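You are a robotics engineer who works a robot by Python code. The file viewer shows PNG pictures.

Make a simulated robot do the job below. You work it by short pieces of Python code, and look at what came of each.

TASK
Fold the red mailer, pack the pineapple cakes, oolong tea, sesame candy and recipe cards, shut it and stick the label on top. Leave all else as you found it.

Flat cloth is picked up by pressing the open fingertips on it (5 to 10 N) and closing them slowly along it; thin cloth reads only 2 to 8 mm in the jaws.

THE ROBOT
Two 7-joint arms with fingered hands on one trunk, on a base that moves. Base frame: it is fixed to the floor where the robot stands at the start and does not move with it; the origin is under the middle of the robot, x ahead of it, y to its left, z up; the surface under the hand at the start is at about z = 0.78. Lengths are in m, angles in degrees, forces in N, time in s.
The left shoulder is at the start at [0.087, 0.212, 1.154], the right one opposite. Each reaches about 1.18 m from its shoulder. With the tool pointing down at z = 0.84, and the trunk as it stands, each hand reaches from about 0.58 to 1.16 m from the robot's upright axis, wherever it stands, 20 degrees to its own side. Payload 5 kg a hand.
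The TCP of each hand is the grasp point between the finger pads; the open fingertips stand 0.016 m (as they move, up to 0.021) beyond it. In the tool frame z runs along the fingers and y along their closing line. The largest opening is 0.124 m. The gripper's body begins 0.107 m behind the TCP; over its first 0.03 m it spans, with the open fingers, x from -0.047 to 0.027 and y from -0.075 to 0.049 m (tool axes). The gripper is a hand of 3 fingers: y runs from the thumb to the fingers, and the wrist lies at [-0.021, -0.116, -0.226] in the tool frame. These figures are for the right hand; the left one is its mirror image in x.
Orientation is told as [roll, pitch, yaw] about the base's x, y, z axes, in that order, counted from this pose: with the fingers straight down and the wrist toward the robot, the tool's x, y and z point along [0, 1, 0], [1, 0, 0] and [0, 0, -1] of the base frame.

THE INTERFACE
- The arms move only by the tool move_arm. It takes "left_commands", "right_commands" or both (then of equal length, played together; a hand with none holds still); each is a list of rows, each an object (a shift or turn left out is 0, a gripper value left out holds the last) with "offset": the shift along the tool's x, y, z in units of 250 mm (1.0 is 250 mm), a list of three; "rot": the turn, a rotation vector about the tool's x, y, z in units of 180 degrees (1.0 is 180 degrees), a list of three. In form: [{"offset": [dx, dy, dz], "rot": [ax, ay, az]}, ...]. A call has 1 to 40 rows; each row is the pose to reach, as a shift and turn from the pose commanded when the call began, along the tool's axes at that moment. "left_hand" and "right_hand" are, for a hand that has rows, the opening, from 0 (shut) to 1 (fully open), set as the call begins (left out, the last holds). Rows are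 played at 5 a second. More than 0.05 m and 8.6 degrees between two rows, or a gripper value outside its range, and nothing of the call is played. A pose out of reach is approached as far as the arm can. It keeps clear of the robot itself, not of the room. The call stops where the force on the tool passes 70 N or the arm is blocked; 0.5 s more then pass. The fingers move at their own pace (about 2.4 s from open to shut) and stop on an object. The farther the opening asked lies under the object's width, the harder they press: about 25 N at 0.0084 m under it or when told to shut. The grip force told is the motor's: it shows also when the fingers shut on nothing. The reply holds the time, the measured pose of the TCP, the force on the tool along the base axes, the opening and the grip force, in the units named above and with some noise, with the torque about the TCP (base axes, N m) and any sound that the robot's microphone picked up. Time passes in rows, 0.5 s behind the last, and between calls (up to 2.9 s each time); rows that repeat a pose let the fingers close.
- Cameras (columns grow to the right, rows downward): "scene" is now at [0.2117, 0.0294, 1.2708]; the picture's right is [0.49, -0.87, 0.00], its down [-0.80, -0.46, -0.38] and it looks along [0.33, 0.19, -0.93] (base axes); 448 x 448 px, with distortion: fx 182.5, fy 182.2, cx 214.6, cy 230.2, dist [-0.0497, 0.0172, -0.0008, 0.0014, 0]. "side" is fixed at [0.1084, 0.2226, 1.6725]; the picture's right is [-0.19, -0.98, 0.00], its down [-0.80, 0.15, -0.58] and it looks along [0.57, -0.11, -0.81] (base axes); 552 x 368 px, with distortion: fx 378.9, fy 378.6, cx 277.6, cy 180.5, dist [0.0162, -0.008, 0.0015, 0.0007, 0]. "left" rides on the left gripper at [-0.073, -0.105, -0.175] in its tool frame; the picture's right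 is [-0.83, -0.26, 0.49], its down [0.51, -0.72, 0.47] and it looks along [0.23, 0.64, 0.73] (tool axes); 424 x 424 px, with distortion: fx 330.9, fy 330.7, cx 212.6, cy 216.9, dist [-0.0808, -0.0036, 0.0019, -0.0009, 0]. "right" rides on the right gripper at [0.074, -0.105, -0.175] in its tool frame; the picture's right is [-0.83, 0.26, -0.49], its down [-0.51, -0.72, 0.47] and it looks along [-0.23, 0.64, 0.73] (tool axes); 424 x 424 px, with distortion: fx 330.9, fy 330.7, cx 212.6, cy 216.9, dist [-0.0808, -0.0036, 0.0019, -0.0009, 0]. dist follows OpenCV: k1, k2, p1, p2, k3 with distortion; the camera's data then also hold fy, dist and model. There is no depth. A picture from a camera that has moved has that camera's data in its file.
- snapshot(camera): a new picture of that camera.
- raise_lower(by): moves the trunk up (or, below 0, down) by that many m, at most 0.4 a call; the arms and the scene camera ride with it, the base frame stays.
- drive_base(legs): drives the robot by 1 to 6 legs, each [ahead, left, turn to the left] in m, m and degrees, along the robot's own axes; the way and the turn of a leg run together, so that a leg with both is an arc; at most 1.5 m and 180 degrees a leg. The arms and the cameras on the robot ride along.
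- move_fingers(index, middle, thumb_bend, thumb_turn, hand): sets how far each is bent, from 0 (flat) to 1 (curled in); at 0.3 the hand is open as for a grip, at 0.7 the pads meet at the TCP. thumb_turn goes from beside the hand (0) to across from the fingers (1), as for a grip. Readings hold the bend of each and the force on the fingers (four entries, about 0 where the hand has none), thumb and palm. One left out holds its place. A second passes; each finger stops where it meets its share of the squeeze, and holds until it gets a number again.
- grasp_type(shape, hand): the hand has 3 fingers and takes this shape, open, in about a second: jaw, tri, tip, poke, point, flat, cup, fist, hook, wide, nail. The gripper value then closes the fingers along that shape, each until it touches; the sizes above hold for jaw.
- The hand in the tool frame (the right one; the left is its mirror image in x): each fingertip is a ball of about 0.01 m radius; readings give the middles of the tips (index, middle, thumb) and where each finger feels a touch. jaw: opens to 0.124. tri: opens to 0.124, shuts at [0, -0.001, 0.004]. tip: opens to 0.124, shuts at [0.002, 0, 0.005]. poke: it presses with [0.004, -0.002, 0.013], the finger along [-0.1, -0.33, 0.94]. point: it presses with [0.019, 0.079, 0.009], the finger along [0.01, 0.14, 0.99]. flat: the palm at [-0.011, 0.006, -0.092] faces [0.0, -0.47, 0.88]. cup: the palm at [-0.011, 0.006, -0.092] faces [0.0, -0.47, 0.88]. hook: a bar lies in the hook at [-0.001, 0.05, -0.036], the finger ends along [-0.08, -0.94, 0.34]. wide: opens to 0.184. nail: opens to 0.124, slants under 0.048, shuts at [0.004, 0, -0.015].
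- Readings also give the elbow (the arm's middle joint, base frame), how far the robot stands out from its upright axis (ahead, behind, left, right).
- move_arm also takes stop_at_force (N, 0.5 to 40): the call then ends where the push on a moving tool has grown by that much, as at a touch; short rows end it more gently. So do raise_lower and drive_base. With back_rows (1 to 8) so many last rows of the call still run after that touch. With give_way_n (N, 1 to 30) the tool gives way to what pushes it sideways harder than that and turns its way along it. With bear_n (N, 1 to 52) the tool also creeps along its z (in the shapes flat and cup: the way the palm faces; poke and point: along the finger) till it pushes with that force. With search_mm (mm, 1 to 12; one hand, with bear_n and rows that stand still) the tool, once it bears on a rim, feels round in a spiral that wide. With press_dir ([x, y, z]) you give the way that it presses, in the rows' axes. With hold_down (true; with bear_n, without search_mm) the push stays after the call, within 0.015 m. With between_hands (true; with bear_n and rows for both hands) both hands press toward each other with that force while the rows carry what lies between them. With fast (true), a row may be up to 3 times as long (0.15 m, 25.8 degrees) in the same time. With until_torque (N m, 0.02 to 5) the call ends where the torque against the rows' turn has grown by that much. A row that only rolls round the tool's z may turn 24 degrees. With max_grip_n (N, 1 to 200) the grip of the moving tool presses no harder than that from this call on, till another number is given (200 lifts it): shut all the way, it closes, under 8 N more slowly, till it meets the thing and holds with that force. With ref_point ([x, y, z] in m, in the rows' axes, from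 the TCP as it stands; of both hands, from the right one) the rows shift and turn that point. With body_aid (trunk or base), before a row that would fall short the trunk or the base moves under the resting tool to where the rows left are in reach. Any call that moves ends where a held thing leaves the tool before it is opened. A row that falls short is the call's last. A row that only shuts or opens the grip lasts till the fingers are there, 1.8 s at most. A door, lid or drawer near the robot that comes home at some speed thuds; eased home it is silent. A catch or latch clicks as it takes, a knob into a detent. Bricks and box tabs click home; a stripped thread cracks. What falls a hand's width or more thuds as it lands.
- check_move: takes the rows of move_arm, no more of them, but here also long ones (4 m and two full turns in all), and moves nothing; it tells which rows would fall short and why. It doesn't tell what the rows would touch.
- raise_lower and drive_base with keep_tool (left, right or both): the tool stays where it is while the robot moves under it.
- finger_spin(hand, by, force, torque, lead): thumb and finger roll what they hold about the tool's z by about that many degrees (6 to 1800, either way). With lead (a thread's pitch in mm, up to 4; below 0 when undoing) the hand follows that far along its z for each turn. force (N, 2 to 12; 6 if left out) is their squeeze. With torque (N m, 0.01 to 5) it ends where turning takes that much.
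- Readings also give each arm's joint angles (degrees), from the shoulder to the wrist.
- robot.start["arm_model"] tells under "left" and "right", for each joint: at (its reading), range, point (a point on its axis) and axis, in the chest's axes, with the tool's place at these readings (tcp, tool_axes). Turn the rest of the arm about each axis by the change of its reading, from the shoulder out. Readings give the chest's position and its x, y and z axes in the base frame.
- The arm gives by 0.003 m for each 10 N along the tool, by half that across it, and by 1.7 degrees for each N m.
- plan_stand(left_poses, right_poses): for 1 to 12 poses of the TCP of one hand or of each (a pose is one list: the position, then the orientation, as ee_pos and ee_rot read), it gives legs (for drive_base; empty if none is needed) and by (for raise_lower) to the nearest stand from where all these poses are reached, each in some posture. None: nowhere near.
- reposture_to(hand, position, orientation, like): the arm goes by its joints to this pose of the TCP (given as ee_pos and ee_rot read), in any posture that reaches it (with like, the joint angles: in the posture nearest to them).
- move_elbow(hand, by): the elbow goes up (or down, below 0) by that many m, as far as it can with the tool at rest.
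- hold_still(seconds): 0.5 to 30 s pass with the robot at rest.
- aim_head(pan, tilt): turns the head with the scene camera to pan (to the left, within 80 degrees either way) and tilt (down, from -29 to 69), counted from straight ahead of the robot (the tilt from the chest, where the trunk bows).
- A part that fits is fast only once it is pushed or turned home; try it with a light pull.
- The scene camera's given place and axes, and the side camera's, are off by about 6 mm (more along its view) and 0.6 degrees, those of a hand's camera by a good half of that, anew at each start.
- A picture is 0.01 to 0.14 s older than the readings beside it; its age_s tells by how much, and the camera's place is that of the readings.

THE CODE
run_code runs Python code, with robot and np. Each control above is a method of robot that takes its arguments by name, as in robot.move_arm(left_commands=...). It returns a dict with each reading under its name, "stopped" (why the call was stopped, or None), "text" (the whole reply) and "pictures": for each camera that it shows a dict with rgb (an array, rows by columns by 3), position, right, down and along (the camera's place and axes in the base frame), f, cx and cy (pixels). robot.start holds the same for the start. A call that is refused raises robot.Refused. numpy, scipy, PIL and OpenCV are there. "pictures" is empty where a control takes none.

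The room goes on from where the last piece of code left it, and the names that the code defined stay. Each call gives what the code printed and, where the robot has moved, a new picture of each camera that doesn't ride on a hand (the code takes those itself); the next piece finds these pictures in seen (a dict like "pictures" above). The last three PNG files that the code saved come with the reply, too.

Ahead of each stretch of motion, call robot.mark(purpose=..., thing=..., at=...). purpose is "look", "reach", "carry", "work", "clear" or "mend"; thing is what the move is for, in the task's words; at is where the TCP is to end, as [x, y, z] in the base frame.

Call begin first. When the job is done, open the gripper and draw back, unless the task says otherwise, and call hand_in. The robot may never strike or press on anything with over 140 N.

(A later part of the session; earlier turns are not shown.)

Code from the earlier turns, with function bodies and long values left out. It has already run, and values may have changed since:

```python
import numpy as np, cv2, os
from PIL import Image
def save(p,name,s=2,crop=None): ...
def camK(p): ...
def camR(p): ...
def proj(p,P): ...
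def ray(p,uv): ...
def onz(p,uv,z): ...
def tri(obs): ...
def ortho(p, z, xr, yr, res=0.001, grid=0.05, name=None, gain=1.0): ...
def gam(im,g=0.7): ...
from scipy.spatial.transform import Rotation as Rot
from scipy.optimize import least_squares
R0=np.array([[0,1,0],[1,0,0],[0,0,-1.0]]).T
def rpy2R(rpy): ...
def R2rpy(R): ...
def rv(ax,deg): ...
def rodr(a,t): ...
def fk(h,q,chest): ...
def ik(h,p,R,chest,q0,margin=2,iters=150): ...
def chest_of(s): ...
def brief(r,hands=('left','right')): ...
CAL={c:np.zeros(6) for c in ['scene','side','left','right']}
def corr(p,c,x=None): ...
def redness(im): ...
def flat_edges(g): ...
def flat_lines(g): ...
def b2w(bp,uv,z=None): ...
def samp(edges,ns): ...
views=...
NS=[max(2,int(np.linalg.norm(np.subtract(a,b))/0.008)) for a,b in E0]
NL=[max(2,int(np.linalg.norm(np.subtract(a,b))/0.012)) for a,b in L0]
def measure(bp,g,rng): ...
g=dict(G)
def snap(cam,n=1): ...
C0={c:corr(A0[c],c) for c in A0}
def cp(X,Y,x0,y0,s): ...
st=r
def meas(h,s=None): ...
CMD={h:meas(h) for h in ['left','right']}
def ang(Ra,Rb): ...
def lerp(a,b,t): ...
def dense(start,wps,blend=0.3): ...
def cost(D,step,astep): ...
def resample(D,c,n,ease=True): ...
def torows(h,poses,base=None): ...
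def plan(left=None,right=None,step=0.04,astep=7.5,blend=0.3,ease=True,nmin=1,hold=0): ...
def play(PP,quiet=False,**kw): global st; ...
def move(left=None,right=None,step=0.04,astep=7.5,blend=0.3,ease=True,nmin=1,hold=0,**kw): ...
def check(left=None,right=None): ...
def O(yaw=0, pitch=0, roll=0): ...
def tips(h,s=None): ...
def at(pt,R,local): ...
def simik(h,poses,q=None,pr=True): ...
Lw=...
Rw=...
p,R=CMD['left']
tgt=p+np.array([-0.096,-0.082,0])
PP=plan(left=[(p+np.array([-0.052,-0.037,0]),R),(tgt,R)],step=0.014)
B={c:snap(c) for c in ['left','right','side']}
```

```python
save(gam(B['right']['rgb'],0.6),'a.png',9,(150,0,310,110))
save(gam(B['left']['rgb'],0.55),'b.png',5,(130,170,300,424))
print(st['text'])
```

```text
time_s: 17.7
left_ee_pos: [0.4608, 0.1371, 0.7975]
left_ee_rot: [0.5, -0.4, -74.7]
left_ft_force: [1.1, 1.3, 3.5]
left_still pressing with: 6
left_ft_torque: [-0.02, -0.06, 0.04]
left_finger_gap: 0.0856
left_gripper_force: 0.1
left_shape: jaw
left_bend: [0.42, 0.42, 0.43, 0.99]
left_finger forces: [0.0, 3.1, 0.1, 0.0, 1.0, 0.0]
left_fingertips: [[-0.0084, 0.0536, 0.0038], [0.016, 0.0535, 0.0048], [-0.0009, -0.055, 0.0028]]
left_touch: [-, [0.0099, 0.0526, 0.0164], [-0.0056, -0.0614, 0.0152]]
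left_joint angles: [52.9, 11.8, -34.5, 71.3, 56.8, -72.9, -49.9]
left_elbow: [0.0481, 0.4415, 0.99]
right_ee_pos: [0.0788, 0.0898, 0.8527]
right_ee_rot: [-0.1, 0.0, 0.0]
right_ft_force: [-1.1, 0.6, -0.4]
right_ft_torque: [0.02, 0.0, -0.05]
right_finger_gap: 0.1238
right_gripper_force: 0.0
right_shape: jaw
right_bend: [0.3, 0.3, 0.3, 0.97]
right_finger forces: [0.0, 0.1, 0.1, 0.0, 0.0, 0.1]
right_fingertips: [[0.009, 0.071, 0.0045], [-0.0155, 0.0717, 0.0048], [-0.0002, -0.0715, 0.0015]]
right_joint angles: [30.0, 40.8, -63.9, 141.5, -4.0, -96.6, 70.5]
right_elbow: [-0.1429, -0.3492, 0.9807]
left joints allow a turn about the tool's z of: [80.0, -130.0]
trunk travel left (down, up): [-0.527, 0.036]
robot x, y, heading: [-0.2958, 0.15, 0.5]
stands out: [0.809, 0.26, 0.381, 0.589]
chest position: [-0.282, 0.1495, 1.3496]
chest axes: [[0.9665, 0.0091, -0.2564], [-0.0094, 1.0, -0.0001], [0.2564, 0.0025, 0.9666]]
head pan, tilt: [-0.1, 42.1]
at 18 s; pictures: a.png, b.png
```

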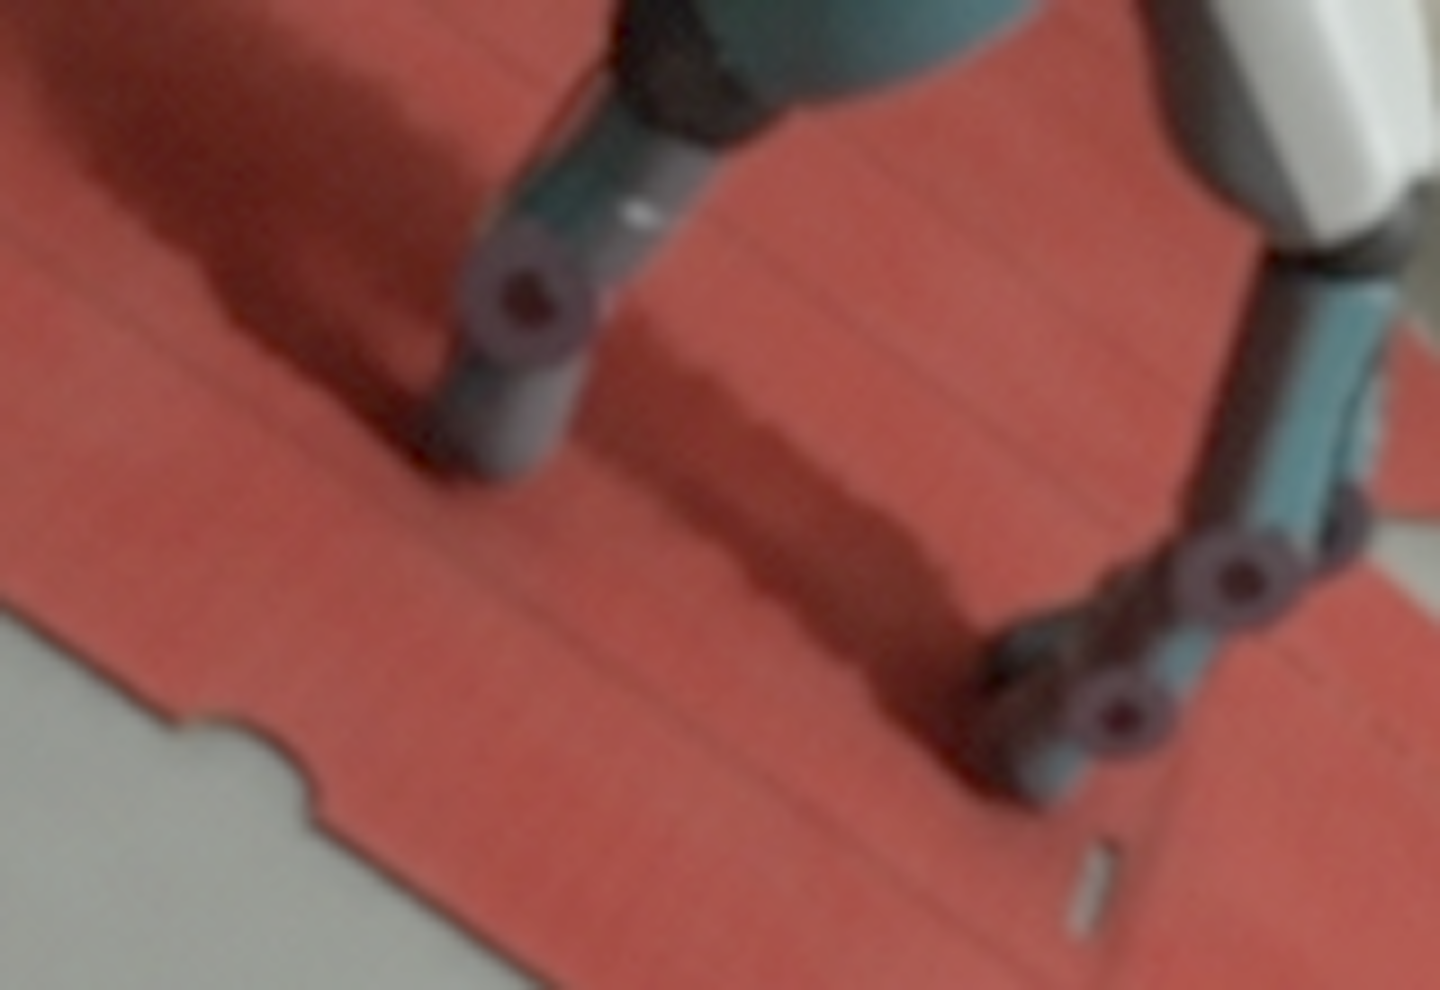

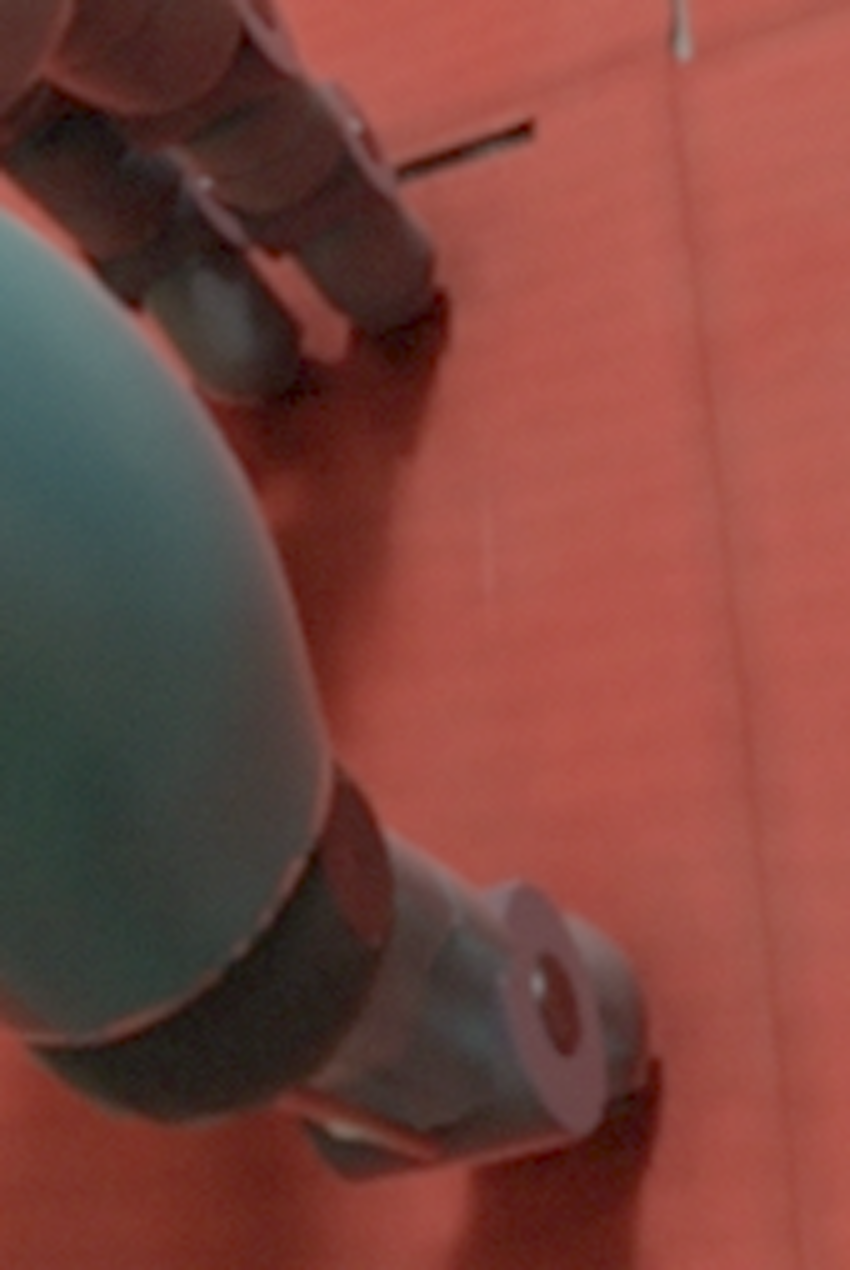

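```python
robot.mark(purpose='mend',thing='red mailer base: press with the pads',at=[0.55,0.19,0.775])
r=robot.grasp_type(shape='wide',hand='left'); st=r; brief(r,['left']); print(r['left_fingertips'],r['left_bend'])
CMD['left']=meas('left')
print(tips('left').round(4))
```

```text
t 18.6 stopped: None
left pos [0.462, 0.1382, 0.7964] rot [0.2, -0.3, -74.8] F [0.0, 0.4, 0.4] T [0.0, -0.03, -0.04] gap 0.1771 gf 0.1 ff [0.0, 0.1, 0.1, 0.0, 0.0, 0.1] 
   q [52.8, 11.7, -34.6, 71.0, 56.9, -73.0, -50.1] elbow [0.0482, 0.4432, 0.9882]
[[-0.0088, 0.0997, -0.0192], [0.0158, 0.1009, -0.0162], [-0.0002, -0.1004, -0.0175]] [0.15, 0.17, 0.0, 1.0]
[[0.4796 0.0398 0.8161]
 [0.5036 0.045  0.8132]
 [0.4354 0.2351 0.8134]]
at 19 s; pictures: scene, side
```

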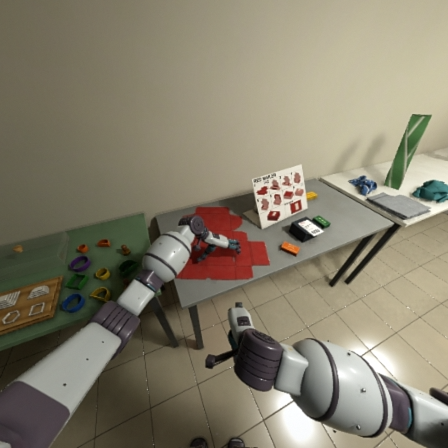

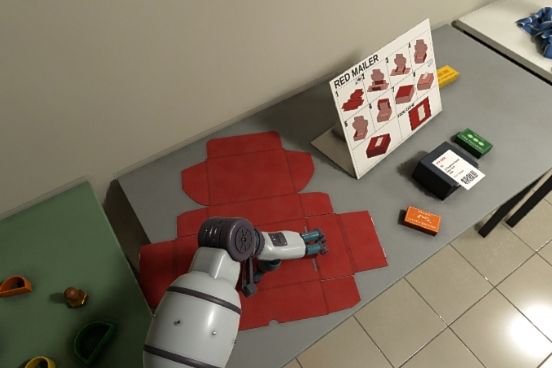

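```python
R=O(-75)
robot.mark(purpose='reach',thing='red mailer base',at=[0.54,0.19,0.775])
r=move(left=[((0.535,0.186,0.795),R),((0.54,0.19,0.778),R)],step=0.025,quiet=True)
p=CMD['left'][0]
tgt=p+np.array([-0.045,-0.032,0])
robot.mark(purpose='work',thing='red mailer: slide it to the table edge',at=[0.444,0.108,0.774])
PP=plan(left=[(tgt,R)],step=0.014)
PP['left']=[(p,R)]*4+PP['left']
r=play(PP,bear_n=6)
print(tips('left').round(4),st['left_fingertips'],st.get('left_touch'))
B={c:snap(c) for c in ['side']}
ortho(B['side'],0.782,(0.15,0.95),(-0.35,0.55),res=0.001,name='a.png',gain=1.3)
```

```text
t 22.6 stopped: None
left pos [0.4922, 0.1566, 0.7726] rot [0.1, -0.6, -74.7] F [2.9, 0.5, 7.1] T [-0.32, -0.14, 0.19] gap 0.1841 gf 0.0 ff [0.1, 6.0, 0.0, 0.0, 1.7, 0.1] 
   q [55.5, 10.3, -33.4, 61.6, 58.8, -70.8, -56.6] elbow [0.0669, 0.4286, 1.0066]
  >> left joints allow a turn about the tool's z of: [50.0, -150.0]
[[0.5096 0.0568 0.7933]
 [0.5345 0.062  0.7926]
 [0.4644 0.2572 0.7922]] [[-0.0095, 0.1011, -0.0197], [0.0159, 0.1026, -0.0189], [-0.0002, -0.1041, -0.0207]] [None, [0.0173, 0.1063, -0.0092], [-0.0003, -0.1035, -0.0114]]
at 23 s; pictures: scene, side, a.png
```

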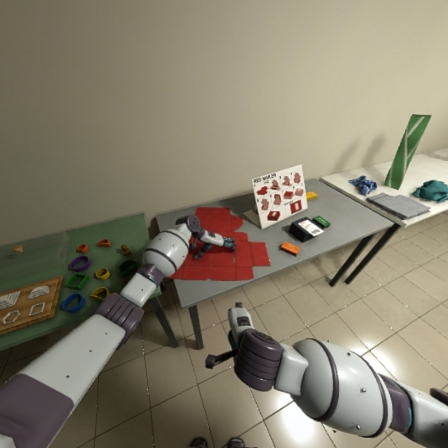

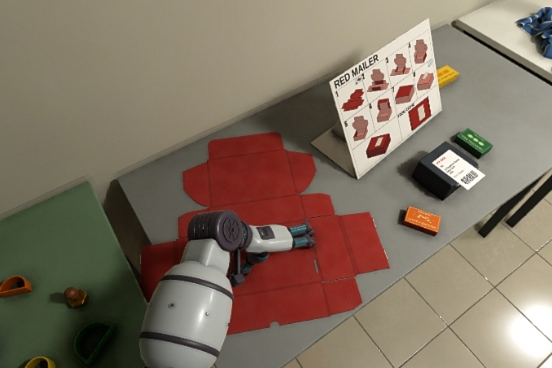

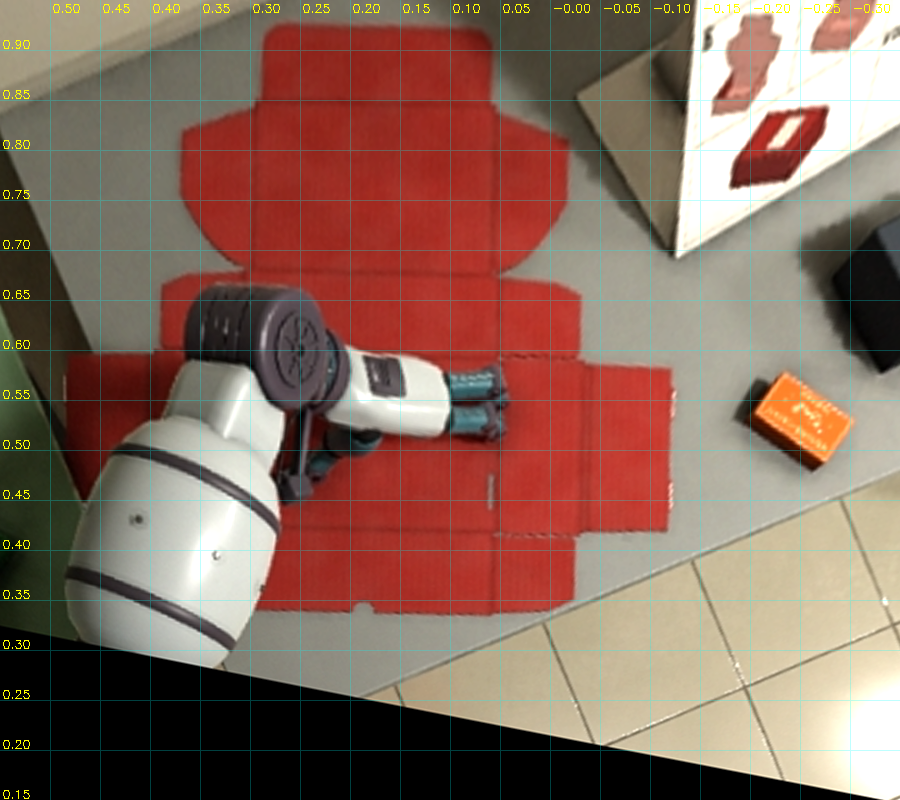

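```python
pr=snap('right'); pL=np.array([0.4608,0.1371,0.7975]); RL=rpy2R([0.5,-0.4,-74.7])
def ontool(p,uv,pose,x):
    o=pose[1].T@(p['position']-pose[0]); d=pose[1].T@ray(p,uv)[0]; return o+d*(x-o[0])/d[0]
for n,XY,x in [('thumb IP',(525,298),-0.012),('thumb MCP',(680,85),-0.002),('idx DIP',(1120,712),-0.019),('idx PIP',(1240,580),-0.020),('idx MCP',(1330,245),-0.009),('thumb tip',(495,420),-0.001),('idx tip',(1045,745),-0.0084)]:
    print(n,ontool(pr,cp(*XY,150,0,9),(pL,RL),x).round(4))
print((proj(pr,pL+np.array([[-0.0084,0.0536,0.0038],[-0.0009,-0.055,0.0028]])@RL.T)+0.5-[150,0])*9)
save(gam(pr['rgb'],0.6),'a.png',7,(110,0,310,130))
pl=snap('left'); save(gam(pl['rgb'],0.6),'b.png',2.5)
```

```text
thumb IP [-0.012  -0.064  -0.0262]
thumb MCP [-0.002  -0.058  -0.0615]
idx DIP [-0.019   0.0529 -0.0187]
idx PIP [-0.02    0.0539 -0.0484]
idx MCP [-0.009   0.0352 -0.0943]
thumb tip [-0.001  -0.0563 -0.001 ]
idx tip [-0.0084  0.0509 -0.0016]
[[1039.44429998  775.24109286]
 [ 491.14047554  443.08269526]]
at 23 s; pictures: a.png, b.png
```

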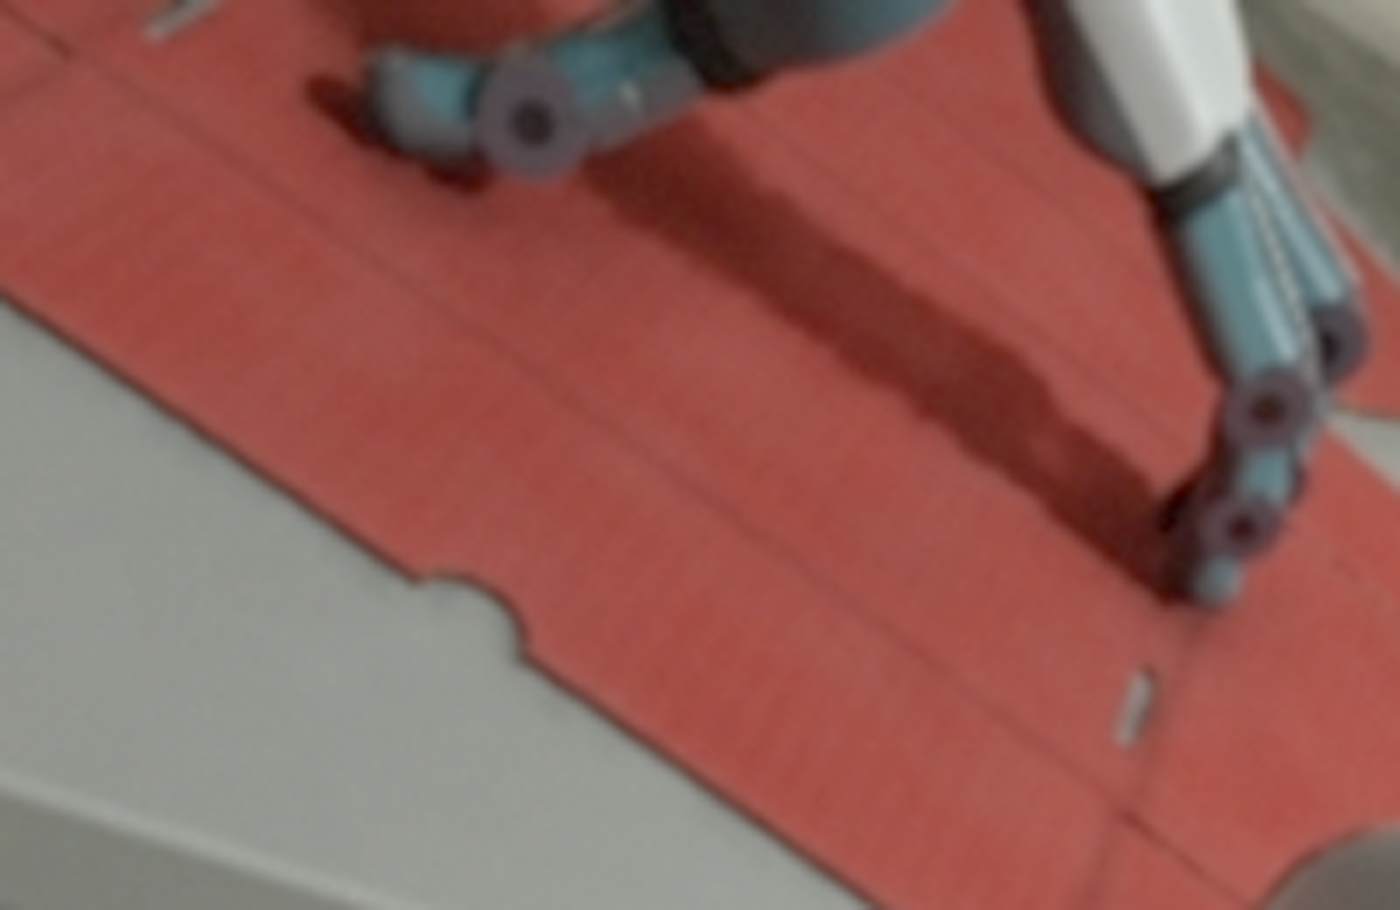

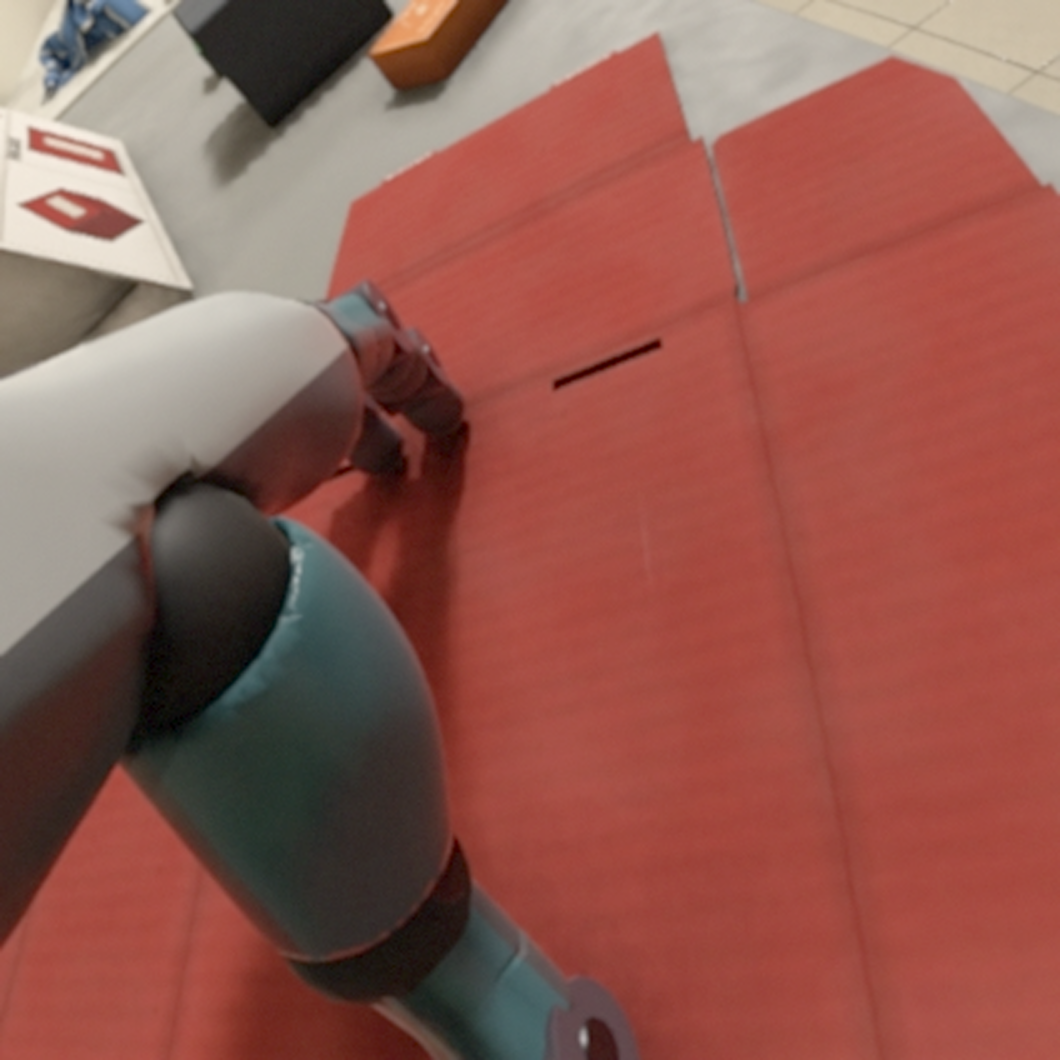

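```python
ZT=0.7825
def fitflat(vs,bp0,use=None):
    global views
    old=views; views=[('none',p) for p in vs]; CAL['none']=np.zeros(6); b=np.array(bp0,float)
    for rng in [4,2.5,1.5]:
        obs=measure(b,g,rng); U0=np.r_[samp(flat_edges(g),NS),samp(flat_lines(g),NL)]
        def res(x):
            U=b2w(np.r_[x,b[3]],U0); out=[]
            for (c,p),(idx,pts,ns) in zip(views,obs):
                if len(idx):
                    k=np.ones(len(idx),bool) if use is None else use(U0[idx])
                    out.append((((proj(p,U[idx])-pts)*ns).sum(1)/0.4)[k])
            return np.concatenate(out)
        s=least_squares(res,b[:3],loss='soft_l1',x_scale=0.003); b[:3]=s.x
    print([len(o[0]) for o in obs],'med',np.median(np.abs(s.fun))*0.4,b.round(4),np.degrees(b[2]))
    views=old; return b
ps=snap('side')
for v in (ps,pl,pr): fitflat([v],[0.507,0.181,-0.022,ZT])
bp=fitflat([ps,pl,pr],[0.507,0.181,-0.022,ZT])
def orthob(p,bp,ur,vr,res,name,z=0.0,grid=0.01,g_=0.6):
    us=np.arange(ur[1],ur[0],-res); vs=np.arange(vr[1],vr[0],-res); X,Y=np.meshgrid(us,vs,indexing='ij')
    uv=proj(p,b2w(bp,np.c_[X.ravel(),Y.ravel(),np.full(X.size,z)])).astype(np.float32)
    im=gam(cv2.remap(p['rgb'],uv[:,0].reshape(X.shape),uv[:,1].reshape(X.shape),cv2.INTER_CUBIC),g_); o=im.copy()
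    for x in np.arange(np.ceil(ur[0]/grid)*grid,ur[1],grid):
        r_=int(round((ur[1]-x)/res)); cv2.line(o,(0,r_),(im.shape[1],r_),(0,255,255),1)
    for y in np.arange(np.ceil(vr[0]/grid)*grid,vr[1],grid):
        c=int(round((vr[1]-y)/res)); cv2.line(o,(c,0),(c,im.shape[0]),(0,255,255),1)
    im=cv2.addWeighted(im,0.85,o,0.15,0)
    for x in np.arange(np.ceil(ur[0]/grid)*grid,ur[1],grid):
        r_=int(round((ur[1]-x)/res)); cv2.putText(im,'%.0f'%(x*1000),(2,r_+4),0,0.4,(255,255,0),1)
    for y in np.arange(np.ceil(vr[0]/grid)*grid,vr[1],grid):
        c=int(round((vr[1]-y)/res)); cv2.putText(im,'%.0f'%(y*1000),(c-12,12),0,0.4,(255,255,0),1)
    Image.fromarray(im).save(name)
orthob(pl,bp,(-0.18,0.10),(-0.32,-0.08),0.00025,'a.png')
orthob(C0['left'],np.array([0.5117,0.1851,-0.0208,0.7835]),(-0.09,0.43),(0.0,0.32),0.0004,'b.png',grid=0.02)
```

```text
[203] med 0.14622067254664828 [ 0.5079  0.1822 -0.0238  0.7825] -1.36091664530724
[58] med 0.25647542454868955 [ 0.506   0.1789 -0.0223  0.7825] -1.2764705595752355
[75] med 0.3842318817386387 [ 0.5115  0.1799 -0.0186  0.7825] -1.0684792158825431
[202, 48, 64] med 0.259804316502075 [ 0.5081  0.1817 -0.0249  0.7825] -1.42514229543015
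at 23 s; pictures: a.png, b.png
```

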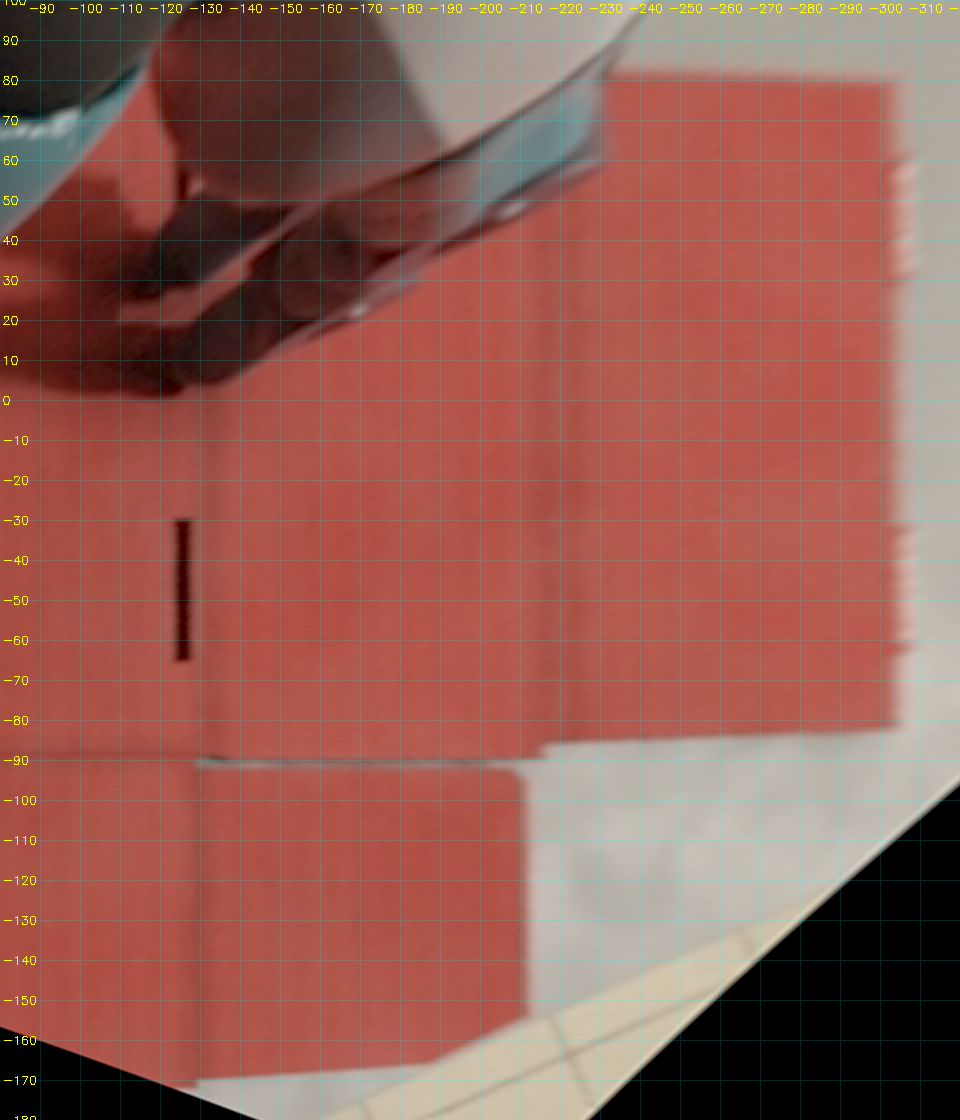

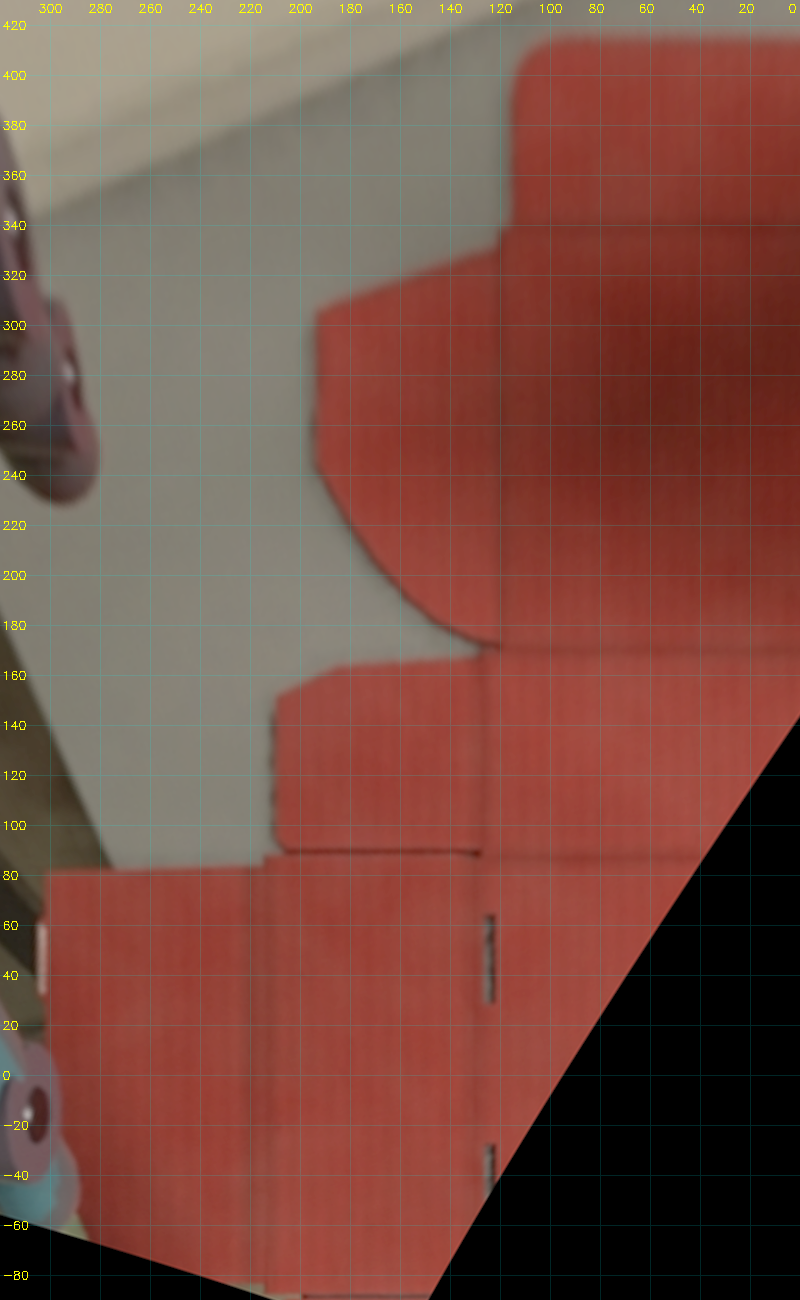

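```python
def W(u,v,z=0.0,b=None): return b2w(bp if b is None else b,[[u,v,z]])[0]
RLp,RRp=O(-30),O(30)
pl_=W(0.099,0.223); pr_=W(0.098,-0.26)
robot.mark(purpose='reach',thing='red mailer: back edges of the side walls',at=(pl_+[0,0,0.01]).tolist())
p,R=CMD['left']
Lw=[(p+[0.005,0.02,0.05],R),(pl_+[-0.01,-0.01,0.065],RLp)]
Rw=[((0.35,0.0,0.90),O(15)),(pr_+[-0.01,0,0.065],RRp)]
check(Lw,Rw)
r=move(Lw,Rw)
for h in ['left','right']:
    r=robot.grasp_type(shape='poke',hand=h); st=r; print(h,r[h+'_fingertips'],r[h+'_bend'])
```

```text
left : every row is in reach
left fingertips at the last pose, as now bent (base frame): [[0.687, 0.333, 0.865], [0.701, 0.354, 0.865], [0.515, 0.444, 0.868]]
right : every row is in reach
right fingertips at the last pose, as now bent (base frame): [[0.647, -0.038, 0.845], [0.661, -0.059, 0.844], [0.528, -0.117, 0.847]]
t 26.3 stopped: None
left pos [0.6047, 0.3914, 0.8477] rot [0.5, 0.9, -30.4] F [1.2, -0.2, -1.5] T [0.02, -0.01, -0.03] gap 0.1841 gf 0.1 ff [0.0, 0.0, 0.0, 0.1, 0.0, 0.0] 
   q [59.6, 19.6, -23.4, 59.6, 44.1, -64.4, -24.5] elbow [0.076, 0.5144, 1.0425]
right pos [0.5888, -0.0778, 0.8479] rot [0.2, 0.0, 30.0] F [0.6, -0.4, -0.4] T [-0.03, 0.0, 0.0] gap 0.1239 gf 0.0 ff [0.0, 0.0, 0.0, 0.0, 0.0, 0.0] 
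   q [66.7, 33.3, -52.8, 65.5, 62.1, -51.9, -9.3] elbow [0.0791, -0.2982, 1.105]
  >> left joints allow a turn about the tool's z of: [40.0, -130.0]
  >> right joints allow a turn about the tool's z of: [140.0, -60.0]
left [[-0.0033, 0.0095, 0.0058], [0.0123, -0.0044, -0.054], [-0.0145, -0.0012, -0.0449]] [0.65, 0.91, 1.0, 0.94]
right [[0.0058, -0.0055, 0.0011], [-0.0121, -0.0039, -0.051], [0.0236, 0.006, -0.0438]] [0.72, 0.9, 1.0, 0.82]
at 30 s; pictures: scene, side
```

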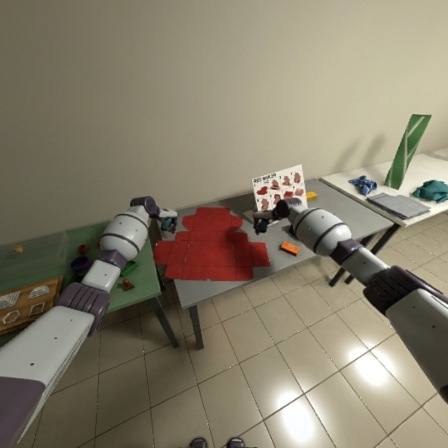

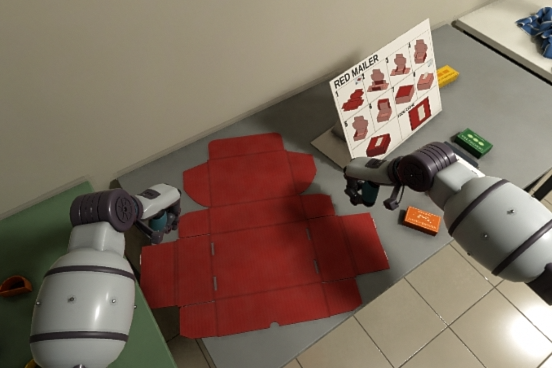

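```python
print(st['left_fingertips'],st['left_bend'],st['right_fingertips'])
IL=np.array(st['left_fingertips'][0]); IR=np.array(st['right_fingertips'][0])
a=at([pl_[0],pl_[1],0.7935],RLp,IL); b=at([pr_[0],pr_[1],0.7935],RRp,IR)
r=move([a],[b],step=0.02)
print(tips('left')[0].round(4),tips('right')[0].round(4),st['left_fingertips'],st['right_fingertips'],st.get('left_touch'),st.get('right_touch'))
B={c:snap(c) for c in ['left','right']}
save(gam(B['left']['rgb'],0.6),'a.png',2.5); save(gam(B['right']['rgb'],0.6),'b.png',2.5)
```

```text
[[-0.0051, 0.0014, 0.0042], [0.0132, -0.0047, -0.0567], [-0.0089, -0.0036, -0.0502]] [0.71, 0.93, 1.0, 1.0] [[0.0058, -0.0055, 0.0011], [-0.0121, -0.0039, -0.051], [0.0236, 0.006, -0.0438]]
t 30.6 stopped: None
left pos [0.6142, 0.4082, 0.797] rot [0.3, 1.0, -30.4] F [0.2, 0.0, 0.1] T [0.01, 0.02, 0.02] gap 0.0 gf 0.0 ff [0.2, 0.1, 0.1, 0.0, 0.0, 0.0] 
   q [60.7, 18.1, -23.1, 50.2, 46.0, -59.0, -30.8] elbow [0.0874, 0.5004, 1.0482]
right pos [0.6068, -0.0835, 0.7943] rot [0.2, 0.0, 30.0] F [0.0, 0.3, 0.8] T [0.03, 0.02, -0.02] gap 0.0 gf 0.0 ff [0.0, 0.0, 0.0, 0.1, 0.1, 0.0] 
   q [66.7, 29.3, -53.5, 55.4, 64.9, -47.2, -16.4] elbow [0.0908, -0.2672, 1.0993]
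  >> left joints allow a turn about the tool's z of: [30.0, -120.0]
  >> right joints allow a turn about the tool's z of: [120.0, -40.0]
[0.6138 0.4036 0.7934] [ 0.5972 -0.0825  0.7935] [[-0.0042, 0.002, 0.0035], [0.0132, -0.0047, -0.0567], [-0.0089, -0.0036, -0.0502]] [[0.0056, -0.0078, 0.0008], [-0.0125, -0.004, -0.0571], [0.0236, 0.006, -0.0438]] None None
at 31 s; pictures: scene, side, a.png, b.png
```

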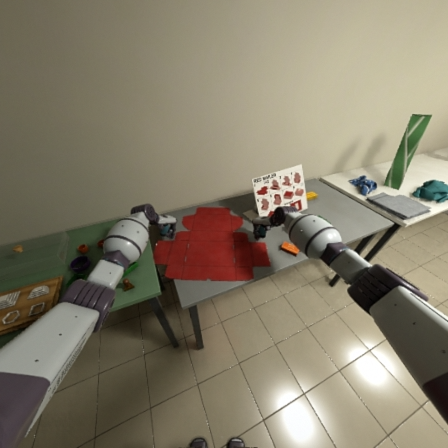

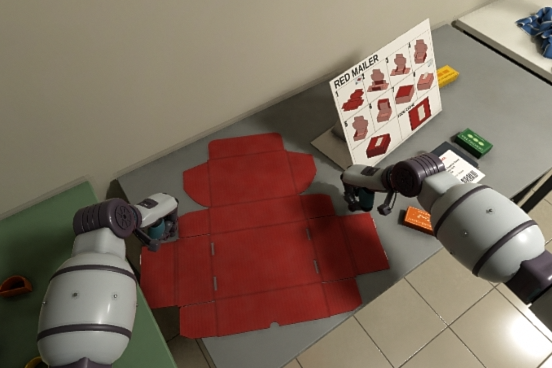

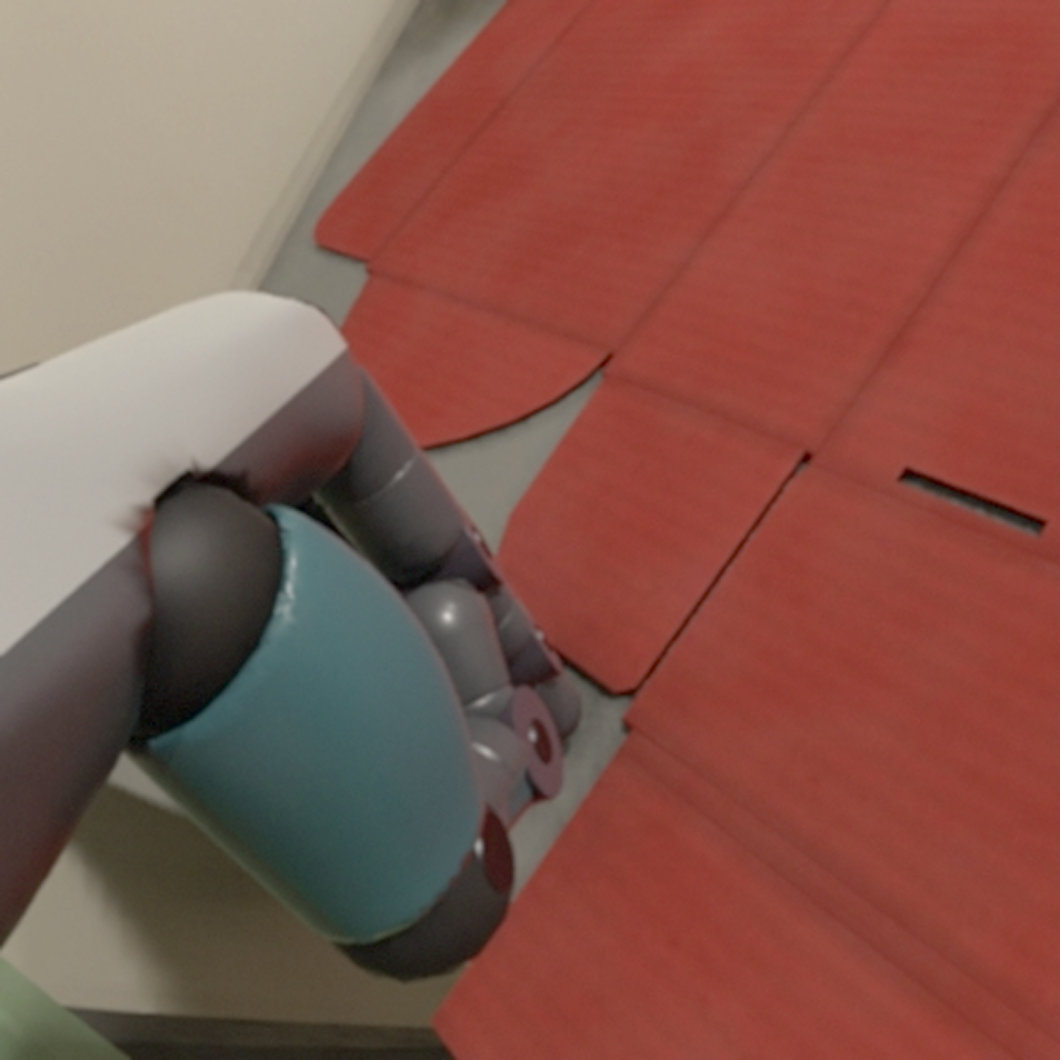

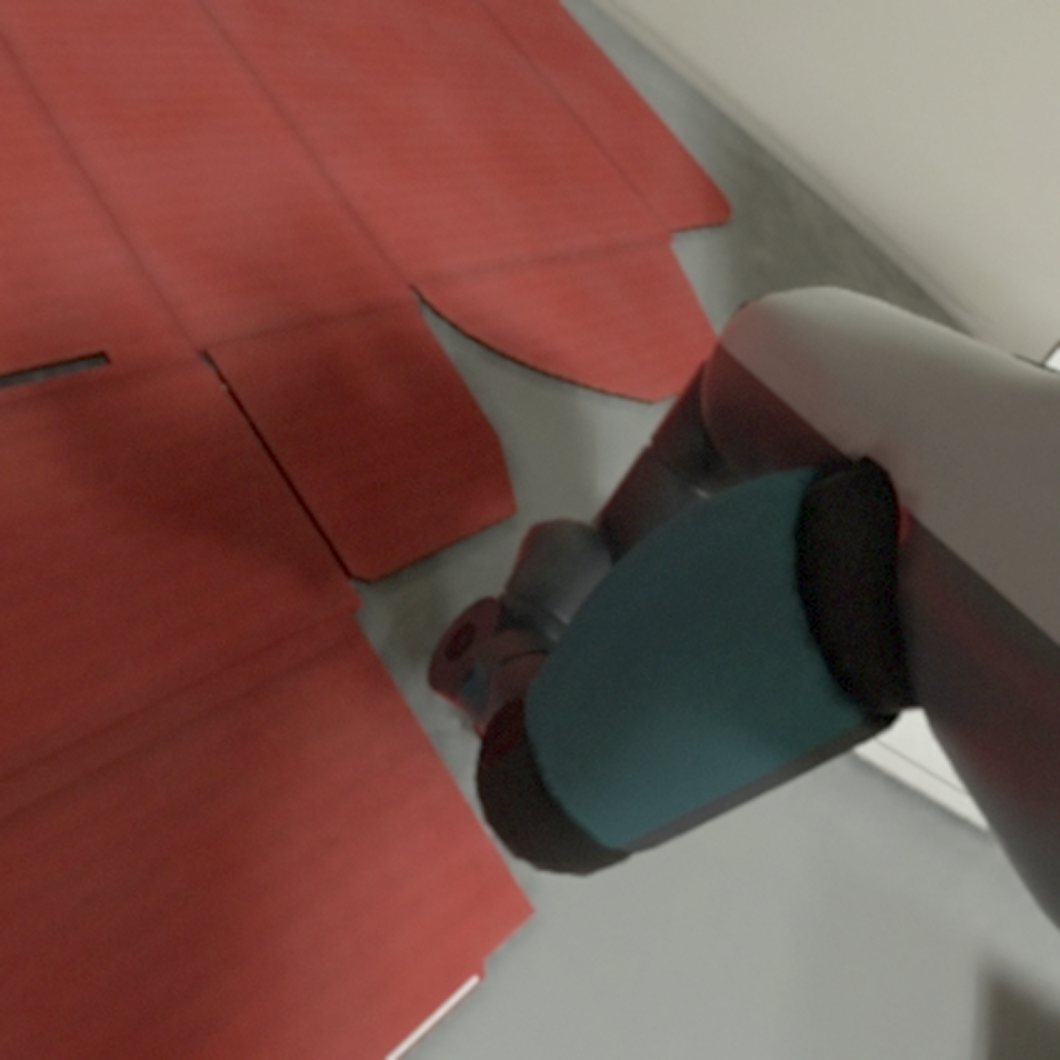

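```python
def sync(*hs):
    for h in hs or ('left','right'): CMD[h]=meas(h)
sync()
(pL,RL),(pR,RR)=CMD['left'],CMD['right']
dL=np.array([-0.100,-0.085,0]); dR=np.array([-0.099,-0.078,0]); dn=np.array([0,0,-0.002])
robot.mark(purpose='work',thing='red mailer: pull it to the table edge',at=(pL+dL).tolist())
PP=plan(left=[(pL+dn+dL*[0.55,0.42,0],RL),(pL+dn+dL,RL)],right=[(pR+dn+dR*[0.55,0.42,0],RR),(pR+dn+dR,RR)],step=0.010)
PP={'left':[(pL+dn,RL)]*4+PP['left'],'right':[(pR+dn,RR)]*4+PP['right']}
r=play(PP,bear_n=3)
print(tips('left')[0].round(4),tips('right')[0].round(4),st['left_fingertips'][0],st['right_fingertips'][0],st.get('left_touch'),st.get('right_touch'))
B={c:snap(c) for c in ['left','right','side']}
ortho(B['side'],ZT,(0.15,0.95),(-0.35,0.55),res=0.001,name='a.png',gain=1.3)
save(gam(B['left']['rgb'],0.6),'b.png',2); save(gam(B['right']['rgb'],0.6),'c.png',2)
```

```text
t 34.9 stopped: None
left pos [0.5155, 0.3238, 0.795] rot [0.6, 0.6, -30.4] F [1.4, 1.8, 4.1] T [0.03, -0.01, 0.03] gap 0.0 gf 0.1 ff [5.9, 0.1, 0.0, 0.0, 0.0, 0.1] 
   q [46.8, 20.1, -24.7, 77.2, 37.4, -64.5, -14.1] elbow [0.0012, 0.5115, 0.9748]
right pos [0.5077, -0.1613, 0.7934] rot [0.1, -0.1, 30.0] F [-0.7, -1.5, 3.5] T [-0.03, 0.04, 0.02] gap 0.0 gf 0.1 ff [2.5, 0.0, 0.0, 0.0, 0.1, 0.1] 
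   q [56.5, 43.9, -50.6, 75.1, 65.1, -46.8, -11.4] elbow [0.0022, -0.3731, 1.0864]
  >> left joints allow a turn about the tool's z of: [90.0, -160.0]
  >> right joints allow a turn about the tool's z of: [180.0, -80.0]
[0.5124 0.3199 0.7906] [ 0.4998 -0.1587  0.7925] [-0.005, -0.0006, 0.0044] [0.0062, -0.0055, 0.0009] [[-0.0059, 0.0033, 0.0132], None, None] [[0.0065, -0.0059, 0.01], None, None]
at 35 s; pictures: scene, side, a.png, b.png, c.png
```

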